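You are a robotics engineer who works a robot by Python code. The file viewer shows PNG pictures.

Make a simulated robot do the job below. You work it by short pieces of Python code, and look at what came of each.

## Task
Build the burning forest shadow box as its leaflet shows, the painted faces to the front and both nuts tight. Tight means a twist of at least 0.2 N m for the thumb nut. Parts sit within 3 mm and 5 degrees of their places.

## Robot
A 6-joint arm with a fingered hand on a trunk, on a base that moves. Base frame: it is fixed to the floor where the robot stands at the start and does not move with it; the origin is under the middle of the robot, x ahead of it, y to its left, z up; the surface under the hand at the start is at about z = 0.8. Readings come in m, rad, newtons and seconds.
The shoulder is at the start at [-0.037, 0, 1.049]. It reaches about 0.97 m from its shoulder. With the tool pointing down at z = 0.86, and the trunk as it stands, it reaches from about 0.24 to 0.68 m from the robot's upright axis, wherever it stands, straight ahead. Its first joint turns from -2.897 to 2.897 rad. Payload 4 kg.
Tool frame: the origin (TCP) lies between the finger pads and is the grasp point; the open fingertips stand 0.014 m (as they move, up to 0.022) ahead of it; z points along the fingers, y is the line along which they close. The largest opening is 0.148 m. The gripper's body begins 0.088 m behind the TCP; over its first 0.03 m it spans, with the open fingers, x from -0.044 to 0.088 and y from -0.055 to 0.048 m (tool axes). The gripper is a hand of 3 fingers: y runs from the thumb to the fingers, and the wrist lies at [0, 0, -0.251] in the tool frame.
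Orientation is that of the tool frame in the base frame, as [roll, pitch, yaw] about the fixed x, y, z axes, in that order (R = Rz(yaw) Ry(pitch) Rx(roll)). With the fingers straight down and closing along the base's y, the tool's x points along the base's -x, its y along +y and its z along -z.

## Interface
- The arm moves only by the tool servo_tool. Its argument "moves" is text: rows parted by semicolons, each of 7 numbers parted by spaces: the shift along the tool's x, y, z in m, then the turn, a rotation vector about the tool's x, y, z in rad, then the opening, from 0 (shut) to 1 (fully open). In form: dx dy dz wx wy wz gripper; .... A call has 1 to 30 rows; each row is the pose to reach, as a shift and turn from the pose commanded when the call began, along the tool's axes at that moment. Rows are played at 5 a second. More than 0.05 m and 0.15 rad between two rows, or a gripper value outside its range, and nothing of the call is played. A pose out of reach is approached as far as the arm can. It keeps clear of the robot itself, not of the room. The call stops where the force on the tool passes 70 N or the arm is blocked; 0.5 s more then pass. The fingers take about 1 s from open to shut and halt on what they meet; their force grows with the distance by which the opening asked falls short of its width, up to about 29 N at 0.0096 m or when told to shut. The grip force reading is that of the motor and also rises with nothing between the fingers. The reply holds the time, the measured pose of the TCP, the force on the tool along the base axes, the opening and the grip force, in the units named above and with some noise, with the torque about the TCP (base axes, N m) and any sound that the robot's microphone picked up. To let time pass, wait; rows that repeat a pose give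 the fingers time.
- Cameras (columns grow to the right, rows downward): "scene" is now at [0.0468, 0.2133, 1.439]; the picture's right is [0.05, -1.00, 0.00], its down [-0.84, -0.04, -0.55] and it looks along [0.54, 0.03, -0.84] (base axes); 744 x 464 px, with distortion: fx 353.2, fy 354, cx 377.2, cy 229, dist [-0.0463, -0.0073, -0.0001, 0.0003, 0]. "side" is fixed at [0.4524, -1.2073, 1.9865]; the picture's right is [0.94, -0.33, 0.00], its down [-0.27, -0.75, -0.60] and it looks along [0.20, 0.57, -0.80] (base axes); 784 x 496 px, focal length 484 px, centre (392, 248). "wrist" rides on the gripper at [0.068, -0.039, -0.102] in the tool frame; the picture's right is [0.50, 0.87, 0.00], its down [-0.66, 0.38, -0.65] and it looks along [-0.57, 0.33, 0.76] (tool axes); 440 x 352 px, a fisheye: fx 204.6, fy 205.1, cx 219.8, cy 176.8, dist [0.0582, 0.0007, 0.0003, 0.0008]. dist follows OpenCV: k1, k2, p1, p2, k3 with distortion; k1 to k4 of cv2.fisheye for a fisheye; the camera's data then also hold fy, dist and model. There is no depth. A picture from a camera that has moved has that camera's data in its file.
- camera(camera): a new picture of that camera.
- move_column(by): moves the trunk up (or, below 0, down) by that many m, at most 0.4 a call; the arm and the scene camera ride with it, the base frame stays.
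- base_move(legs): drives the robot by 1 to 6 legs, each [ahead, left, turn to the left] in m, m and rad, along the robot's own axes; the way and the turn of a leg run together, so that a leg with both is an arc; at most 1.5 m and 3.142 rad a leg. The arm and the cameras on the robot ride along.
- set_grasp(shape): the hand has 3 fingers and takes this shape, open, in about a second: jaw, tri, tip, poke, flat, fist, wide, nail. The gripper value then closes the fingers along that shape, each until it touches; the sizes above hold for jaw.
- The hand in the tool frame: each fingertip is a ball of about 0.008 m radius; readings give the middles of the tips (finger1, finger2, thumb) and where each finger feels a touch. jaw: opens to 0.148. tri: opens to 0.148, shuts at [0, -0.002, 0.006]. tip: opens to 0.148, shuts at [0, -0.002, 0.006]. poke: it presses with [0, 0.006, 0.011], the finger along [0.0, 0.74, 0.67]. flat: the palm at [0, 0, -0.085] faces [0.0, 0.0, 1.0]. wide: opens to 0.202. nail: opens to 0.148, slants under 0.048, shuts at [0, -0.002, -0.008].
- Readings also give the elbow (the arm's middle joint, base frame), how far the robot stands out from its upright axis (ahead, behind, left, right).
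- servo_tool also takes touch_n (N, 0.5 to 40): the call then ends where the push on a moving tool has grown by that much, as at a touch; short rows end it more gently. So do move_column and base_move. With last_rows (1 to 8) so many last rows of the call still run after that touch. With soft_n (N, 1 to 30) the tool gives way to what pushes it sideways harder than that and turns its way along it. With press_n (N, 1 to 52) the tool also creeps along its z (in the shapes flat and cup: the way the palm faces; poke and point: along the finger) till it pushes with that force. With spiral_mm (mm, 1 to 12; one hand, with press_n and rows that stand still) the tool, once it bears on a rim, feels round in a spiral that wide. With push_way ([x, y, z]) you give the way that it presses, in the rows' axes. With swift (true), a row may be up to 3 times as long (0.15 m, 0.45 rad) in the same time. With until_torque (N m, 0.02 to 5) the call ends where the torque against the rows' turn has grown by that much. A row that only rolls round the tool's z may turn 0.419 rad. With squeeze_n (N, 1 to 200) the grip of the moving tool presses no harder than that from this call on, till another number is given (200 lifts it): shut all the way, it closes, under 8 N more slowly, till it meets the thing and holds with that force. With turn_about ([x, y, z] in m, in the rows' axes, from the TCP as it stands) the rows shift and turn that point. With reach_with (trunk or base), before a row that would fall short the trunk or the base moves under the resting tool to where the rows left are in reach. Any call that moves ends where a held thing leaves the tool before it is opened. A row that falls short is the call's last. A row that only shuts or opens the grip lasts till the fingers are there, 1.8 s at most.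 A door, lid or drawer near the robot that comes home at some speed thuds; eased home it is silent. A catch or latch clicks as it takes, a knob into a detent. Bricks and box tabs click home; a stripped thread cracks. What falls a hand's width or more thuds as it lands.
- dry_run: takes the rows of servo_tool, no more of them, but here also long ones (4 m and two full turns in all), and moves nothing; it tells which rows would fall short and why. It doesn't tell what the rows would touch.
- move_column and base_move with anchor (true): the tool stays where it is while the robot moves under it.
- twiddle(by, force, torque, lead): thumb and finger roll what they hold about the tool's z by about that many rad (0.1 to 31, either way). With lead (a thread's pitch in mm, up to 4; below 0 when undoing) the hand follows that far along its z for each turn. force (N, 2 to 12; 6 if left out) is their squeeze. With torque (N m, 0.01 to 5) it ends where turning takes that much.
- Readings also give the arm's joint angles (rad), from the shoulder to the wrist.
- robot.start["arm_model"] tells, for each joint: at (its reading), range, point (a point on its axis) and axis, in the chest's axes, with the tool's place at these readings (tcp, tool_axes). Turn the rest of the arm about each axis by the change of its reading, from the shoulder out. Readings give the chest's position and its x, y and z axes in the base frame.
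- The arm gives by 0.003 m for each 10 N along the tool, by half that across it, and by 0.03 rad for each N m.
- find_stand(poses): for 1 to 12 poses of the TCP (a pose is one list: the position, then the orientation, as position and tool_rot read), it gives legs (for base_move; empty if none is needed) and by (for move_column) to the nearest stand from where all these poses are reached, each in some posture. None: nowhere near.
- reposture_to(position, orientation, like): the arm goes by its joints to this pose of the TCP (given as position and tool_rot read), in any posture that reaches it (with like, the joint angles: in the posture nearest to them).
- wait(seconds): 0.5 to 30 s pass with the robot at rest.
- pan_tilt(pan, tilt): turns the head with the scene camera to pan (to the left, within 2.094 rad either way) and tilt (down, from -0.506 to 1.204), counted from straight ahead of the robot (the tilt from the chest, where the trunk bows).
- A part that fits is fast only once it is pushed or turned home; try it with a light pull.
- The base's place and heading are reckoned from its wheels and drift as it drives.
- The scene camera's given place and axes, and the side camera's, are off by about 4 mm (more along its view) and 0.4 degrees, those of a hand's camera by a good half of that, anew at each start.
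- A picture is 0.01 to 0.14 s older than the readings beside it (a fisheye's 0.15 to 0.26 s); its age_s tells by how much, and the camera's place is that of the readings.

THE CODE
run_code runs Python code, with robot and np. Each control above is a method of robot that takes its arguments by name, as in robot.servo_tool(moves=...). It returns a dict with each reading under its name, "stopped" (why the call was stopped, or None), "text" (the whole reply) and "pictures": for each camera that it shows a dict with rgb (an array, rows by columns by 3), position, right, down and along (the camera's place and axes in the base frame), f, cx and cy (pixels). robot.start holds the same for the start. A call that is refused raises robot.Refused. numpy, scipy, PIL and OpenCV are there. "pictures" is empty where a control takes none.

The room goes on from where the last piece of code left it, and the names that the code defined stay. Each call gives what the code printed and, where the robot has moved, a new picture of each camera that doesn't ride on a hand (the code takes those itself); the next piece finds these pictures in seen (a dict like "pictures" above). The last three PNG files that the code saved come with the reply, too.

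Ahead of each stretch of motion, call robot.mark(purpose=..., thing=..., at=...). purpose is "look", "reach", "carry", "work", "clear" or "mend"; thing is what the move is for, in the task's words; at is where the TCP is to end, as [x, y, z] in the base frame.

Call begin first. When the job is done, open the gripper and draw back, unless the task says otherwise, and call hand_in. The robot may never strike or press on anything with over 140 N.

Request:
begin()

```text
The code runs in /workdir/runs/start0.
clock: 0.0
position: [0.388, 0.2173, 1.1532]
tool_rot: [-3.14, -0.001, -3.141]
wrist_force: [0.5, -0.4, 0.2]
wrist_torque: [0.0, 0.0, -0.01]
opening: 0.1478
grip_force: 0.1
shape: jaw
fingertips: [[0.0711, 0.0409, 0.0063], [-0.0709, 0.0404, 0.006], [0.0002, -0.0826, 0.0059]]
joint angles: [-0.546, 0.094, 0.0, 1.419, -0.094, 1.473, -1.023]
elbow: [0.0895, 0.0372, 1.3977]
trunk travel left (down, up): [-0.2, 0.117]
robot x, y, heading: [-0.0, -0.0018, -0.003]
stands out: [0.472, 0.309, 0.331, 0.26]
chest position: [-0.0674, 0.0009, 1.0531]
chest axes: [[0.9839, 0.0, -0.1789], [0.0, 1.0, 0.0], [0.1789, 0.0, 0.9839]]
head pan, tilt: [0.045, 0.995]
at 0 s; pictures: scene, side
```

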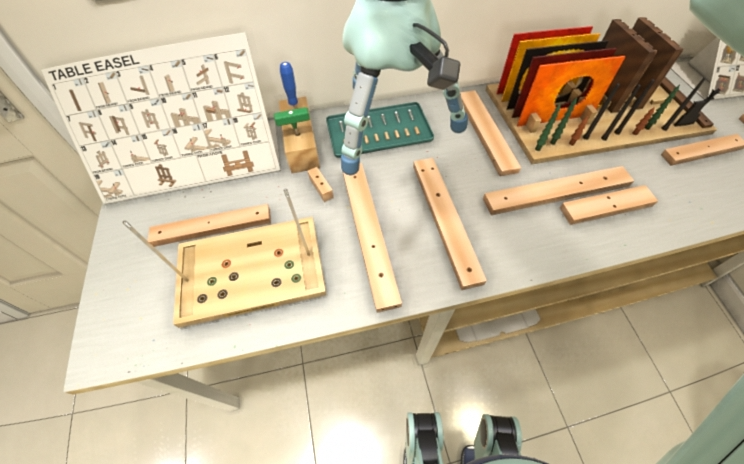

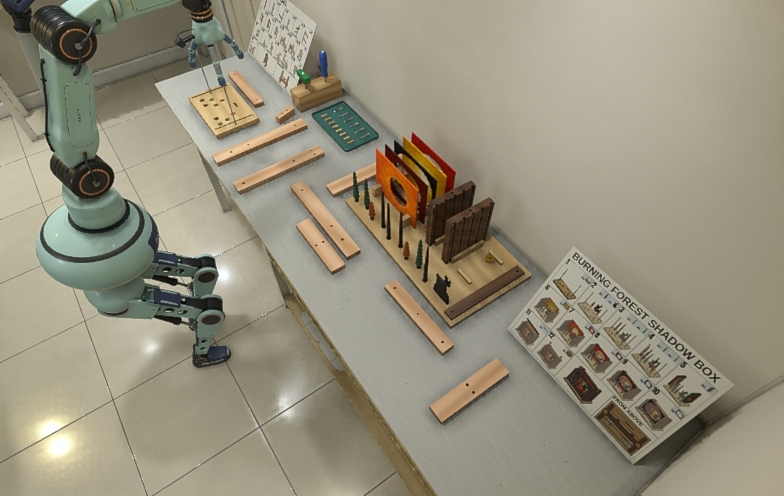

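```python
import cv2, json
from PIL import Image
print(robot.start.keys())
for k,v in robot.start.items():
    if k not in('pictures','text'): print(k, v)
for n,p in robot.start['pictures'].items():
    print(n, {k:v for k,v in p.items() if k!='rgb'})
def crop(p,x0,y0,x1,y1,s=4,name='c.png'):
    im=p['rgb'] if isinstance(p,dict) else p
    c=cv2.resize(np.ascontiguousarray(im[y0:y1,x0:x1]),None,fx=s,fy=s,interpolation=cv2.INTER_CUBIC)
    Image.fromarray(c).save(name)
P=robot.start['pictures']
crop(P['side'],500,235,745,475,5,'a.png')
crop(P['side'],330,120,545,340,5,'b.png')
crop(P['scene'],160,190,340,340,6,'c.png')
```

```text
dict_keys(['stopped', 'text', 'clock', 'position', 'tool_rot', 'wrist_force', 'wrist_torque', 'opening', 'grip_force', 'shape', 'fingertips', 'joint angles', 'elbow', 'trunk travel left (down, up)', 'robot x, y, heading', 'stands out', 'chest position', 'chest axes', 'head pan, tilt', 'pictures', 'arm_model'])
stopped None
clock 0.0
position [0.388, 0.2173, 1.1532]
tool_rot [-3.14, -0.001, -3.141]
wrist_force [0.5, -0.4, 0.2]
wrist_torque [0.0, 0.0, -0.01]
opening 0.1478
grip_force 0.1
shape jaw
fingertips [[0.0711, 0.0409, 0.0063], [-0.0709, 0.0404, 0.006], [0.0002, -0.0826, 0.0059]]
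joint angles [-0.546, 0.094, 0.0, 1.419, -0.094, 1.473, -1.023]
elbow [0.0895, 0.0372, 1.3977]
trunk travel left (down, up) [-0.2, 0.117]
robot x, y, heading [-0.0, -0.0018, -0.003]
stands out [0.472, 0.309, 0.331, 0.26]
chest position [-0.0674, 0.0009, 1.0531]
chest axes [[0.9839, 0.0, -0.1789], [0.0, 1.0, 0.0], [0.1789, 0.0, 0.9839]]
head pan, tilt [0.045, 0.995]
arm_model {'at': [-0.54681, 0.09477, 0.0, 1.41965, -0.09355, 1.47341, -1.02224], 'range': [[-2.86234, 2.86234], [-1.46608, 2.05949], [0.0, 0.0], [0.03491, 2.56563], [-2.86234, 2.86234], [-2.00713, 2.00713], [-3.00197, 3.00197]], 'point': [[0.03, 0.0, -0.1675], [0.03, 0.0, 0.0], [0.0391, 0.0055, 0.1118], [0.0926, 0.0381, 0.3691], [0.1851, 0.0944, 0.4133], [0.3855, 0.2164, 0.4265], [0.3981, 0.2164, 0.3576]], 'axis': [[0.0, 0.0, -1.0], [-0.5199, 0.8542, 0.0], [0.0, 0.0, 0.0], [-0.5199, 0.8542, 0.0], [0.8529, 0.5191, 0.0562], [-0.5131, 0.8532, -0.0933], [0.1789, 0.0, -0.9839]], 'slides': [False, False, False, False, False, False, False], 'tcp': [0.4304, 0.2164, 0.1799], 'tool_axes': [[-0.9839, -0.0001, -0.1789], [-0.0001, 1.0, 0.0], [0.1789, 0.0, -0.9839]]}
scene {'position': array([0.0468, 0.2133, 1.439 ]), 'right': array([ 0.0461, -0.9989,  0.    ]), 'down': array([-0.8373, -0.0386, -0.5453]), 'along': array([ 0.5448,  0.0251, -0.8382]), 'f': 353.2, 'cx': 377.2, 'cy': 229.0, 'fy': 354.0, 'dist': array([-0.0463, -0.0073, -0.0001,  0.0003,  0.    ]), 'model': 'radial', 'age_s': 0.019}
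wrist {'position': array([0.3205, 0.1779, 1.2542]), 'right': array([-4.999e-01,  8.661e-01, -4.000e-04]), 'down': array([0.6554, 0.3786, 0.6536]), 'along': array([ 0.5662,  0.3265, -0.7569]), 'f': 204.6, 'cx': 219.8, 'cy': 176.8, 'fy': 205.1, 'dist': array([0.0582, 0.0007, 0.0003, 0.0008]), 'model': 'fisheye', 'age_s': 0.228}
side {'position': array([ 0.4524, -1.2073,  1.9865]), 'right': array([ 0.9425, -0.3343,  0.    ]), 'down': array([-0.2665, -0.7512, -0.6038]), 'along': array([ 0.2019,  0.5691, -0.7971]), 'f': 484.5, 'cx': 392.0, 'cy': 248.0, 'age_s': 0.11}
at 0 s; pictures: a.png, b.png, c.png
```

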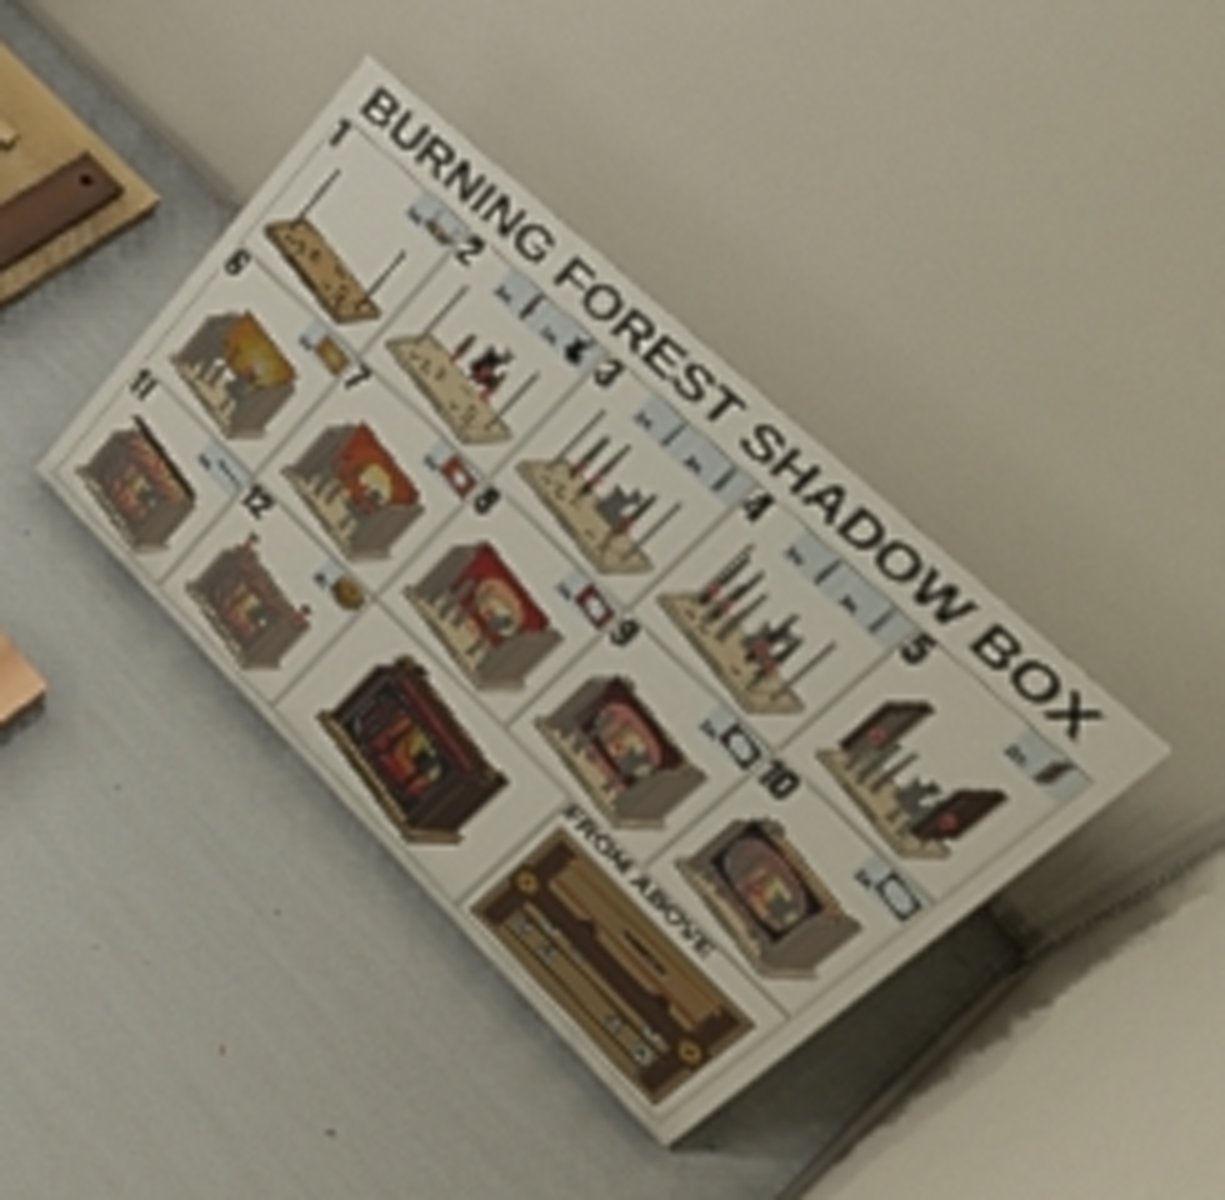

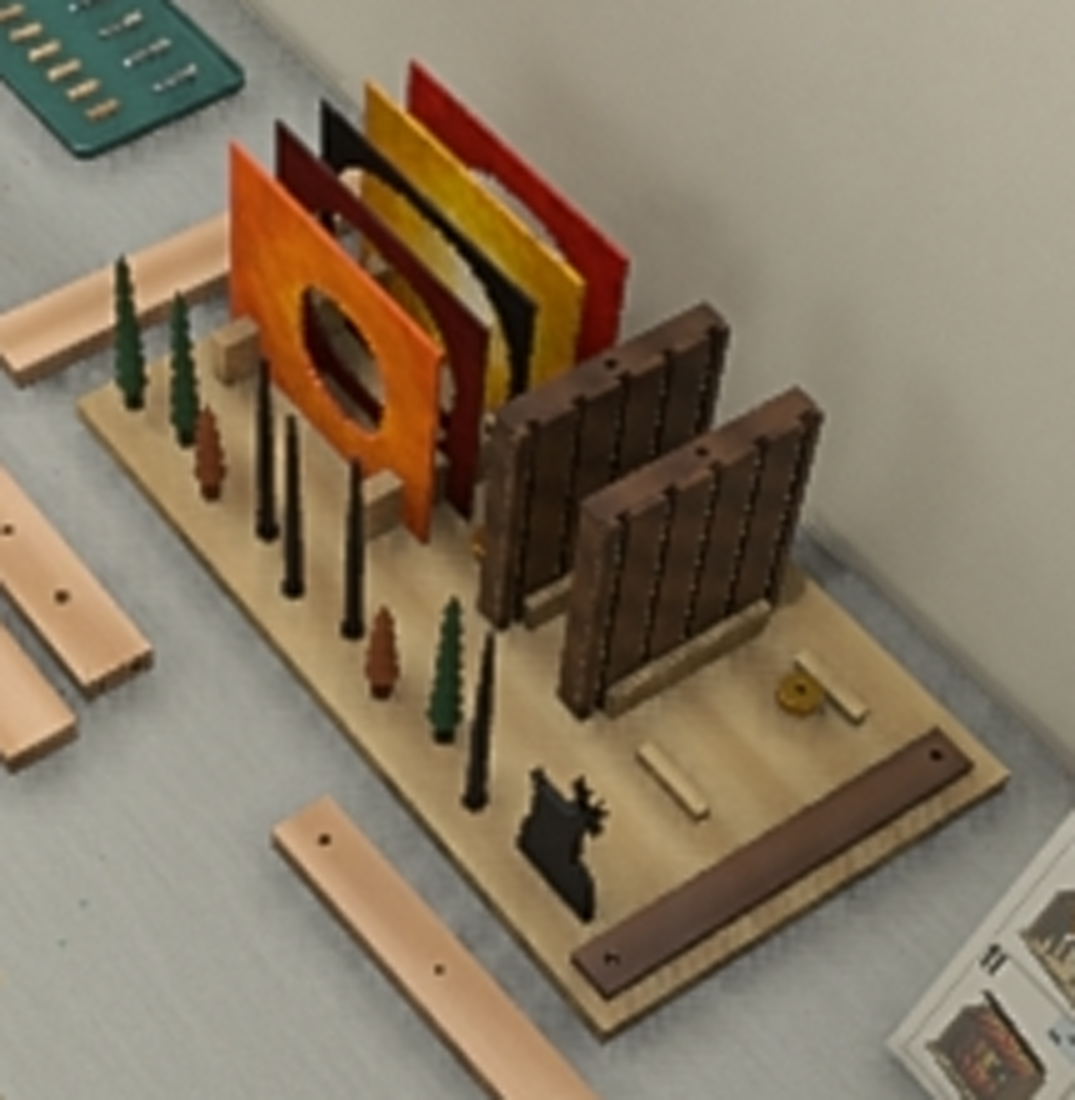

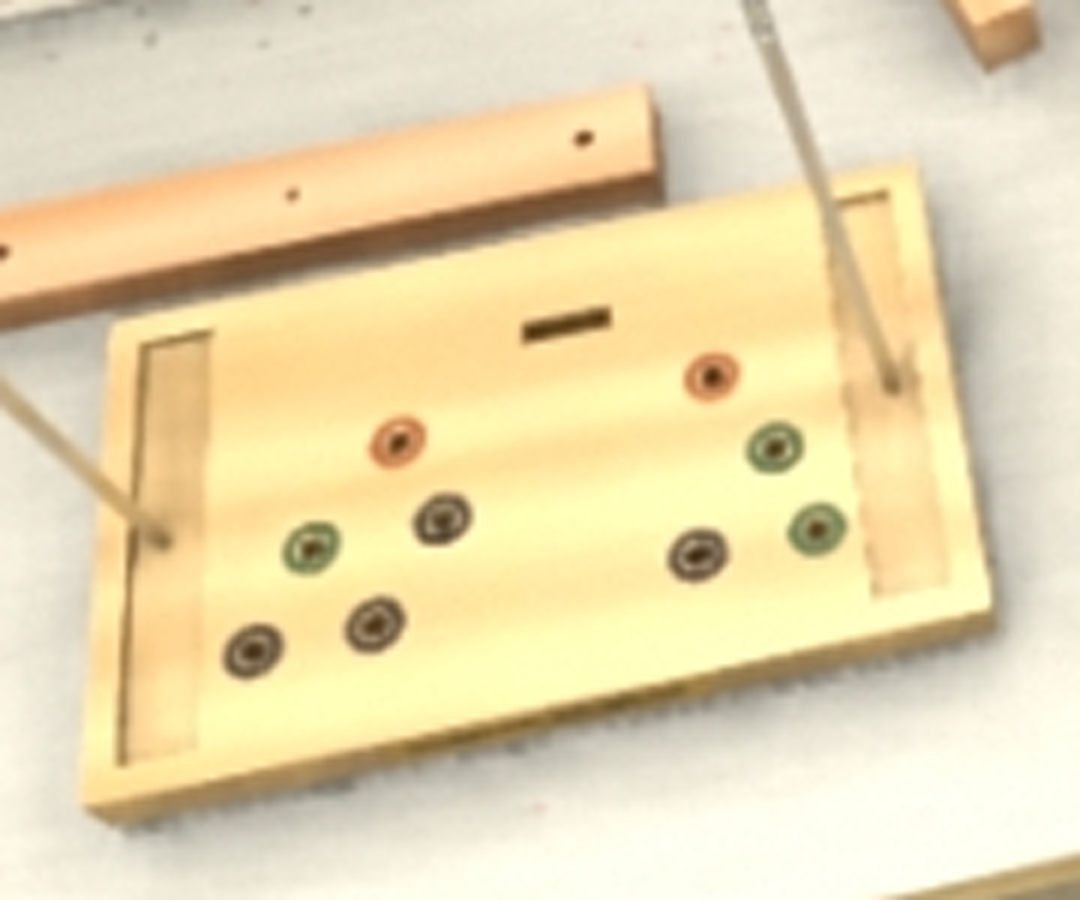

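```python
from scipy.spatial.transform import Rotation as Rot
from scipy.optimize import least_squares
np.set_printoptions(precision=4,suppress=True,linewidth=160)
def camR(p):
    R=np.array([p['right'],p['down'],p['along']],float)
    u,s,vt=np.linalg.svd(R); return u@vt
def proj(p,X):
    X=np.asarray(X,float); sh=X.shape[:-1]; X=X.reshape(-1,3)
    c=(X-np.array(p['position']))@camR(p).T
    fx=p['f']; fy=p.get('fy',fx); m=p.get('model')
    if m=='fisheye':
        r=np.hypot(c[:,0],c[:,1])+1e-12; th=np.arctan2(r,c[:,2]); k=p['dist']
        td=th*(1+k[0]*th**2+k[1]*th**4+k[2]*th**6+k[3]*th**8)
        x=c[:,0]/r*td; y=c[:,1]/r*td
    else:
        x=c[:,0]/c[:,2]; y=c[:,1]/c[:,2]
        if m=='radial':
            k1,k2,p1,p2,k3=p['dist']; r2=x*x+y*y; g=1+k1*r2+k2*r2**2+k3*r2**3
            bad=(r2>3.0)|(c[:,2]<0)
            x,y=x*g+2*p1*x*y+p2*(r2+2*x*x), y*g+p1*(r2+2*y*y)+2*p2*x*y
            x=np.where(bad,-10,x)
    return np.stack([fx*x+p['cx'],fy*y+p['cy']],-1).reshape(sh+(2,))
def ray(p,uv):
    uv=np.asarray(uv,float); sh=uv.shape[:-1]; uv=uv.reshape(-1,2)
    fx=p['f']; fy=p.get('fy',fx); m=p.get('model')
    x=(uv[:,0]-p['cx'])/fx; y=(uv[:,1]-p['cy'])/fy
    if m=='fisheye':
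        td=np.hypot(x,y)+1e-12; th=td.copy(); k=p['dist']
        for _ in range(20): th=td/(1+k[0]*th**2+k[1]*th**4+k[2]*th**6+k[3]*th**8)
        d=np.stack([x/td*np.sin(th),y/td*np.sin(th),np.cos(th)],-1)
    else:
        if m=='radial':
            k1,k2,p1,p2,k3=p['dist']; x0,y0=x.copy(),y.copy()
            for _ in range(30):
                r2=x*x+y*y; g=1+k1*r2+k2*r2**2+k3*r2**3
                x,y=(x0-2*p1*x*y-p2*(r2+2*x*x))/g,(y0-p1*(r2+2*y*y)-2*p2*x*y)/g
        d=np.stack([x,y,np.ones_like(x)],-1); d/=np.linalg.norm(d,axis=1,keepdims=True)
    return (d@camR(p)).reshape(sh+(3,))
def onz(p,uv,z):
    d=ray(p,uv); o=np.array(p['position']); t=(z-o[2])/d[...,2]
    return o+d*t[...,None]
def tri(obs):
    A=np.zeros((3,3)); b=np.zeros(3)
    for p,uv in obs:
        d=ray(p,uv); M=np.eye(3)-np.outer(d,d); A+=M; b+=M@np.array(p['position'])
    X=np.linalg.solve(A,b)
    return X,[np.round(proj(p,X)-np.array(uv),2) for p,uv in obs]
def snap(cam,n=6):
    ps=[robot.camera(camera=cam)['pictures'][cam] for _ in range(n)]
    p=dict(ps[-1]); p['rgb']=np.clip(np.mean([q['rgb'].astype(float) for q in ps],0)+.5,0,255).astype(np.uint8)
    for k in('position','right','down','along'): p[k]=np.mean([q[k] for q in ps],0)
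    return p
def warp(p,O,U,V,W,H,res):
    # picture of plane: pixel (c,r) = O+U*c*res+V*r*res
    c,r=np.meshgrid(np.arange(W),np.arange(H))
    X=np.array(O)+c[...,None]*res*np.array(U)+r[...,None]*res*np.array(V)
    uv=proj(p,X).astype(np.float32)
    return cv2.remap(p['rgb'],uv[...,0],uv[...,1],cv2.INTER_CUBIC)
def save(im,name): Image.fromarray(np.ascontiguousarray(im)).save(name)
S0=snap('side',12); C0=snap('scene',8); W0=snap('wrist',8)
a=warp(S0,[1.1,0.9,0.8],[0,-1,0],[-1,0,0],1500,700,0.0014)
b=warp(C0,[1.1,0.9,0.8],[0,-1,0],[-1,0,0],1500,700,0.0014)
for im in(a,b):
    for y in np.arange(-1.1,0.91,0.1):
        c=int((0.9-y)/.0014); cv2.line(im,(c,0),(c,12),(255,0,0),1); cv2.putText(im,'%.1f'%y,(c-15,25),0,.4,(255,0,0))
    for x in np.arange(0.2,1.11,0.1):
        r=int((1.1-x)/.0014); cv2.line(im,(0,r),(12,r),(255,0,0),1); cv2.putText(im,'%.1f'%x,(14,r+4),0,.4,(255,0,0))
save(a,'a.png'); save(b,'b.png'); crop(W0,0,0,440,352,2.5,'c.png')
print(robot.camera(camera='wrist')['text'])
```

```text
taken
at 0 s; pictures: a.png, b.png, c.png
```

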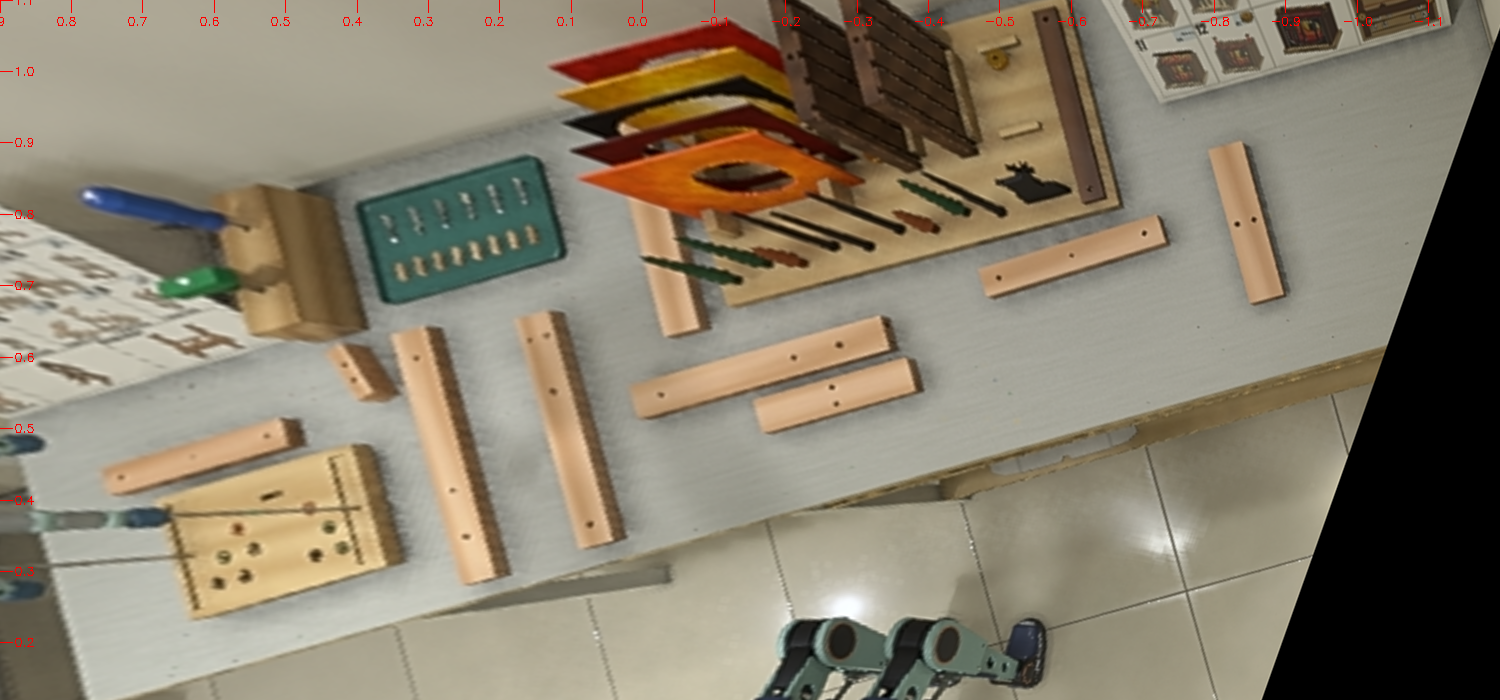

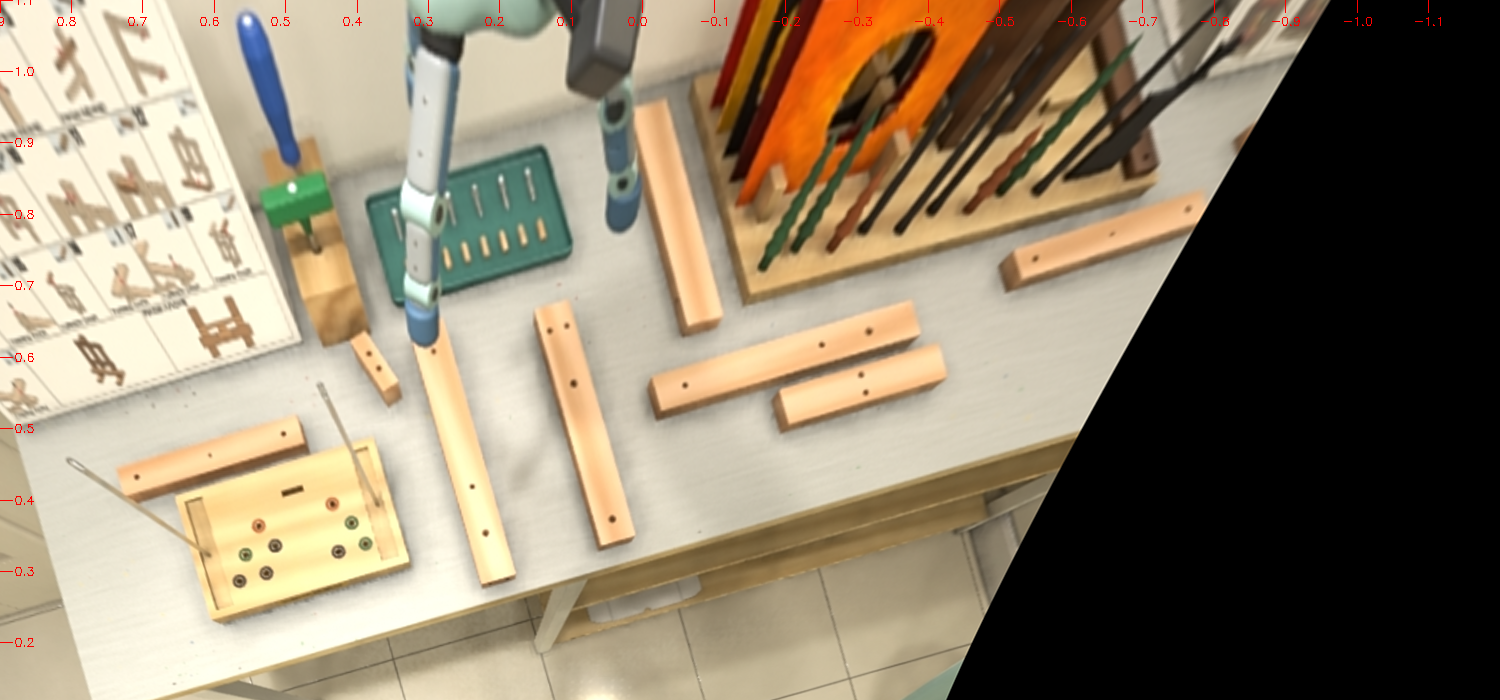

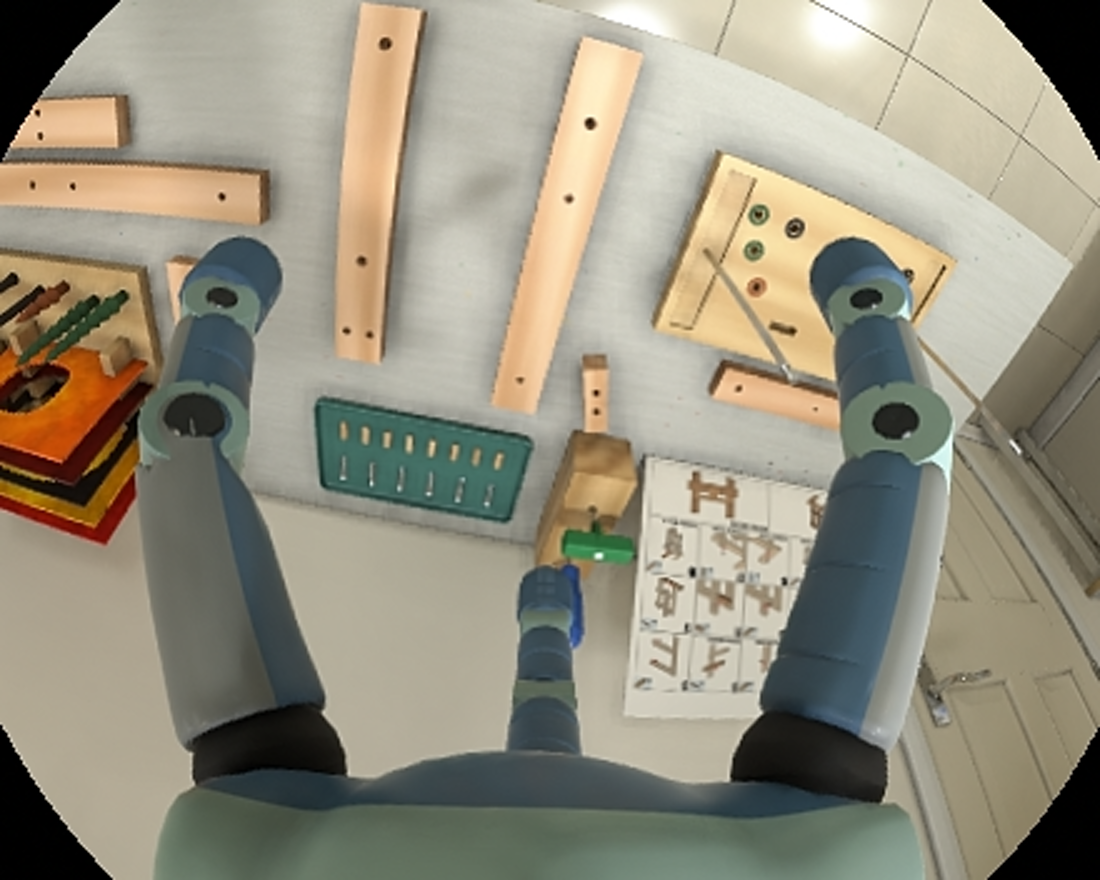

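```python
S0=snap('side',30)
src=np.float32([[366,55],[1170,748],[668,1143],[36,467]])/5+np.float32([500,235])-0.4
Hm=cv2.getPerspectiveTransform(src,np.float32([[0,0],[1500,0],[1500,1060],[0,1060]]))
L=cv2.warpPerspective(S0['rgb'],Hm,(1500,1060),flags=cv2.INTER_LANCZOS4)
L=np.clip(L.astype(float)*1.45,0,255).astype(np.uint8)
save(L,'a.png')
crop(np.clip(S0['rgb']*1.3,0,255).astype(np.uint8),335,150,485,330,7,'b.png')
crop(C0,480,10,744,180,5,'c.png')
```

```text
at 0 s; pictures: a.png, b.png, c.png
```

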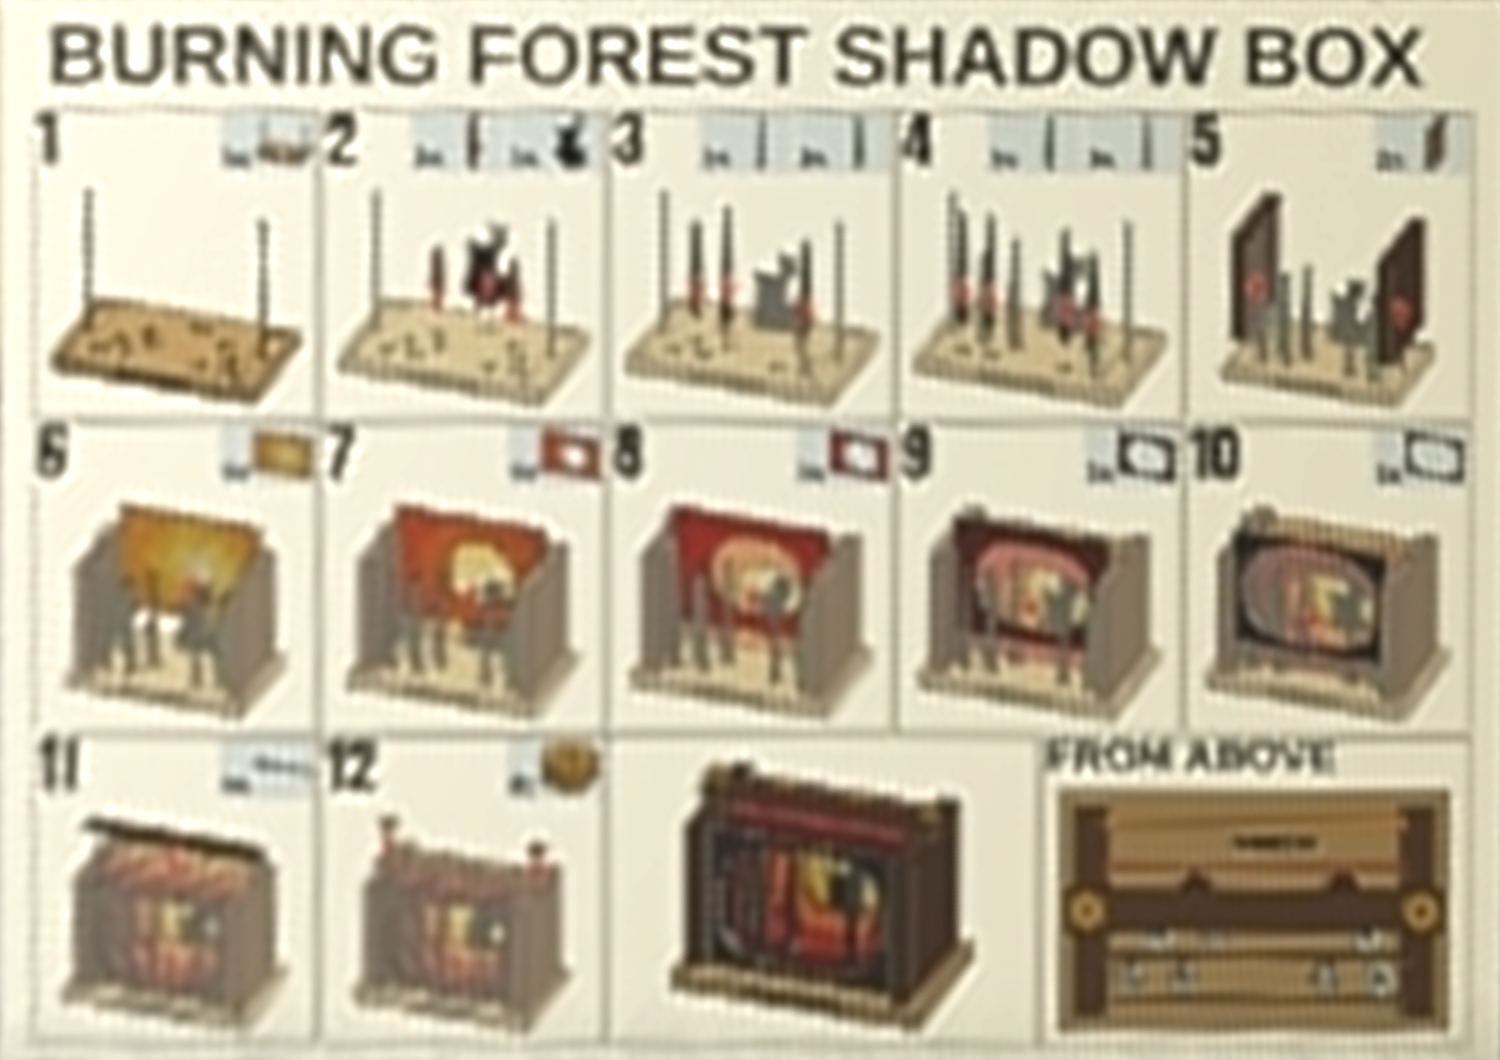

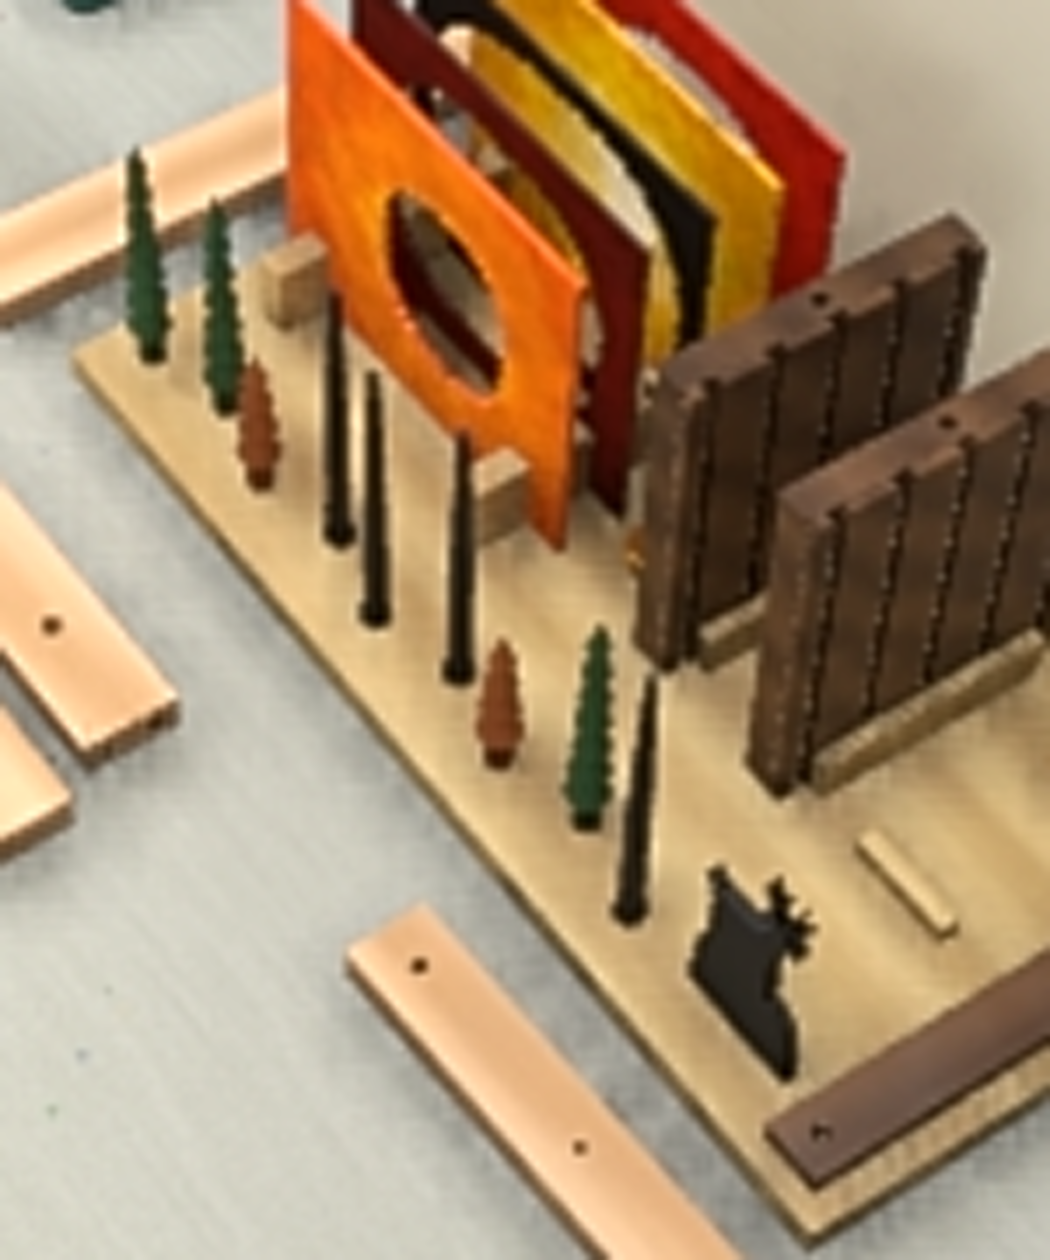

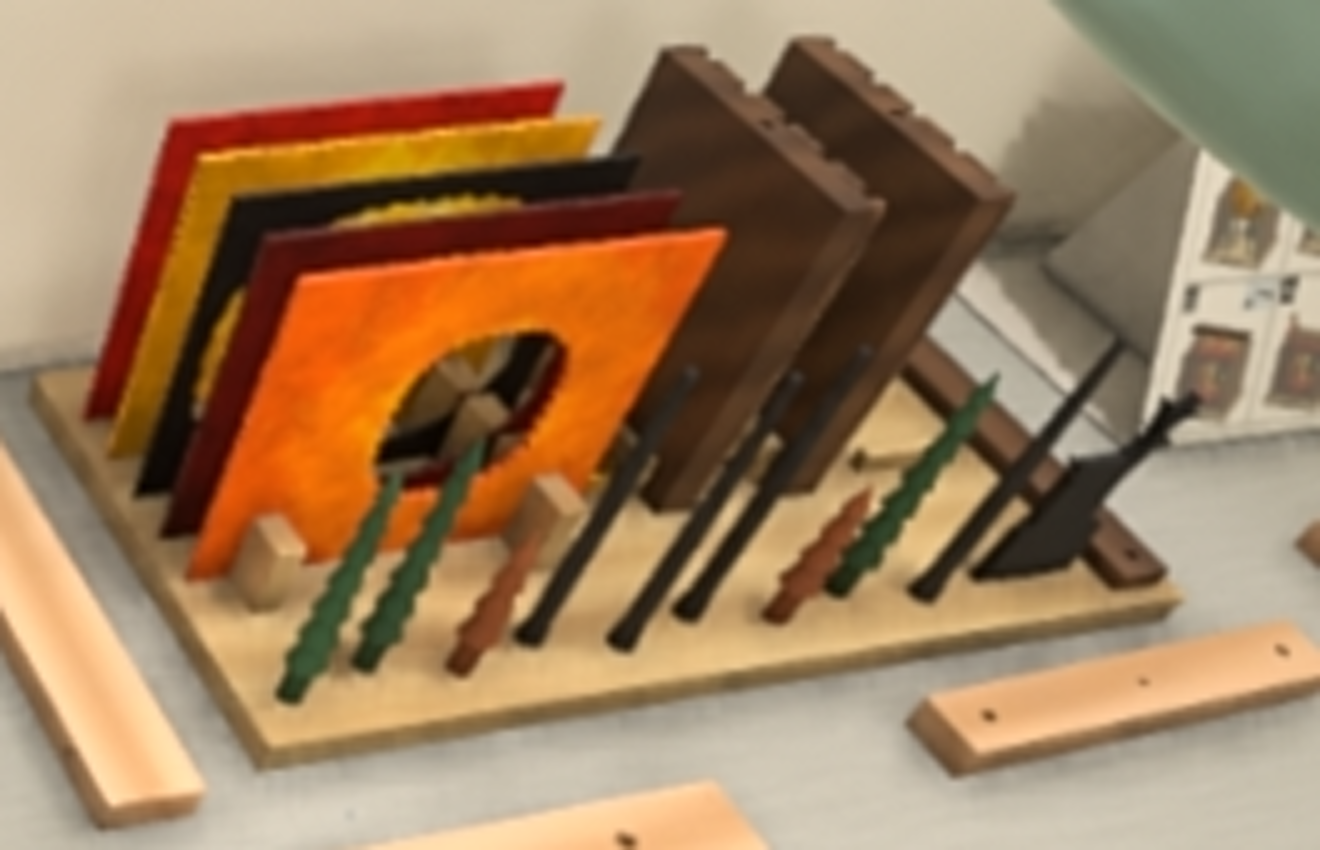

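```python
for i in range(3):
    r=robot.camera(camera='wrist'); p=r['pictures']['wrist']; print(list(r.keys()),p['position'],p['right'],p['along'])
def px(x,y,x0,y0,s): return (x0+(x+.5)/s-.5, y0+(y+.5)/s-.5)
sc=lambda x,y:px(x,y,480,10,5); sd=lambda x,y:px(x,y,335,150,7); sd5=lambda x,y:px(x,y,330,120,5)
TH=0.268
def T(X,th=None):
    th=TH if th is None else th
    X=np.asarray(X,float); c,s=np.cos(th),np.sin(th)
    return np.stack([c*X[...,0]+s*X[...,1],-s*X[...,0]+c*X[...,1],X[...,2]],-1)
pts={'g1top':(sc(397,472),sd(135,148)),'g1bot':(sc(290,693),sd(152,355)),'r1bot':(sc(459,667),sd(261,482)),'r1top':(sc(540,535),sd(254,358)),
'k1bot':(sc(529,637),sd(339,538)),'k1top':(sc(692,370),sd(334,290)),'r2bot':(sc(776,614),sd(499,759)),'r2top':(sc(868,488),sd(503,638)),
'k4top':(sc(1118,342),sd(652,677)),'k4bot':(sc(923,592),sd(630,915)),
'orTL':(sc(300,277),sd5(232,142)),'orTR':(sc(727,229),sd5(441,353)),'orBL':(sc(188,579),sd5(230,308)),
'redTL':(sc(170,122),sd5(412,60)),'redTR':(sc(563,83),sd5(628,262)),'w1hole':(sc(768,122),sd(821,299)),'w2hole':(sc(899,108),sd(948,422)),
'trayFL':(sc(262,752),sd(75,355)),'trayFR':(sc(1180,595),sd(810,1238)),'barhole':(sc(1131,554),sd(821,1132))}
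for k,(a,b) in pts.items():
    X,e=tri([(C0,a),(S0,b)]); print(k,X,T(X),e)
crop(S0,20,0,300,380,3,'a.png'); crop(S0,180,60,275,145,10,'b.png'); crop(W0,250,50,420,190,7,'c.png')
```

```text
['stopped', 'text', 'taken', 'pictures'] [0.3205 0.1779 1.2542] [-0.4999  0.8661 -0.0004] [ 0.5662  0.3265 -0.7569]
['stopped', 'text', 'taken', 'pictures'] [0.3205 0.1779 1.2542] [-0.4999  0.8661 -0.0004] [ 0.5662  0.3265 -0.7569]
['stopped', 'text', 'taken', 'pictures'] [0.3205 0.1779 1.2542] [-0.4999  0.8661 -0.0004] [ 0.5662  0.3265 -0.7569]
g1top [ 0.7035 -0.1532  0.9542] [ 0.6378 -0.334   0.9542] [array([0.08, 0.22]), array([ 0.08, -0.15])]
g1bot [ 0.7028 -0.1543  0.8235] [ 0.6369 -0.3348  0.8235] [array([0.04, 0.11]), array([ 0.05, -0.08])]
r1bot [ 0.7264 -0.2454  0.824 ] [ 0.6355 -0.429   0.824 ] [array([0.05, 0.14]), array([ 0.07, -0.1 ])]
r1top [ 0.7258 -0.2464  0.9073] [ 0.6347 -0.4298  0.9073] [array([0.07, 0.2 ]), array([ 0.09, -0.14])]
k1bot [ 0.7494 -0.2881  0.8246] [ 0.6464 -0.4763  0.8246] [array([0.16, 0.4 ]), array([ 0.2 , -0.29])]
k1top [ 0.7498 -0.2872  0.9815] [ 0.647  -0.4755  0.9815] [array([0.12, 0.36]), array([ 0.14, -0.25])]
r2bot [ 0.7736 -0.4272  0.8273] [ 0.6329 -0.6168  0.8273] [array([0.23, 0.55]), array([ 0.31, -0.43])]
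r2top [ 0.7736 -0.4259  0.9084] [ 0.6332 -0.6155  0.9084] [array([0.19, 0.48]), array([ 0.25, -0.37])]
k4top [ 0.7973 -0.5155  0.9825] [ 0.6323 -0.7082  0.9825] [array([0.16, 0.43]), array([ 0.23, -0.34])]
k4bot [ 0.7969 -0.5187  0.8279] [ 0.6311 -0.7112  0.8279] [array([0.33, 0.77]), array([ 0.47, -0.63])]
orTL [ 0.7884 -0.1161  0.9904] [ 0.7295 -0.3207  0.9904] [array([0.27, 0.83]), array([ 0.25, -0.57])]
orTR [ 0.8418 -0.3297  0.9955] [ 0.7245 -0.5409  0.9955] [array([0.21, 0.69]), array([ 0.28, -0.52])]
orBL [ 0.78   -0.1108  0.8352] [ 0.7228 -0.3134  0.8352] [array([-0.9 , -2.49]), array([-1.02,  1.77])]
redTL [ 0.9195 -0.081   0.9901] [ 0.8653 -0.3216  0.9901] [array([0.19, 0.63]), array([ 0.17, -0.47])]
redTR [ 0.974  -0.2937  0.9926] [ 0.8614 -0.5412  0.9926] [array([0.32, 1.16]), array([ 0.42, -0.94])]
w1hole [ 0.9251 -0.3768  1.0053] [ 0.7923 -0.6084  1.0053] [array([0.27, 0.93]), array([ 0.38, -0.75])]
w2hole [ 0.945  -0.4537  1.0073] [ 0.7911 -0.6878  1.0073] [array([0.4 , 1.36]), array([ 0.6 , -1.15])]
trayFL [ 0.6698 -0.1361  0.816 ] [ 0.6099 -0.3086  0.816 ] [array([-0.06, -0.16]), array([-0.07,  0.11])]
trayFR [ 0.8084 -0.6775  0.8275] [ 0.6002 -0.8674  0.8275] [array([0.6 , 1.27]), array([ 0.89, -1.12])]
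barhole [ 0.8248 -0.6444  0.8412] [ 0.6248 -0.8398  0.8412] [array([0.29, 0.64]), array([ 0.43, -0.56])]
at 0 s; pictures: a.png, b.png, c.png
```

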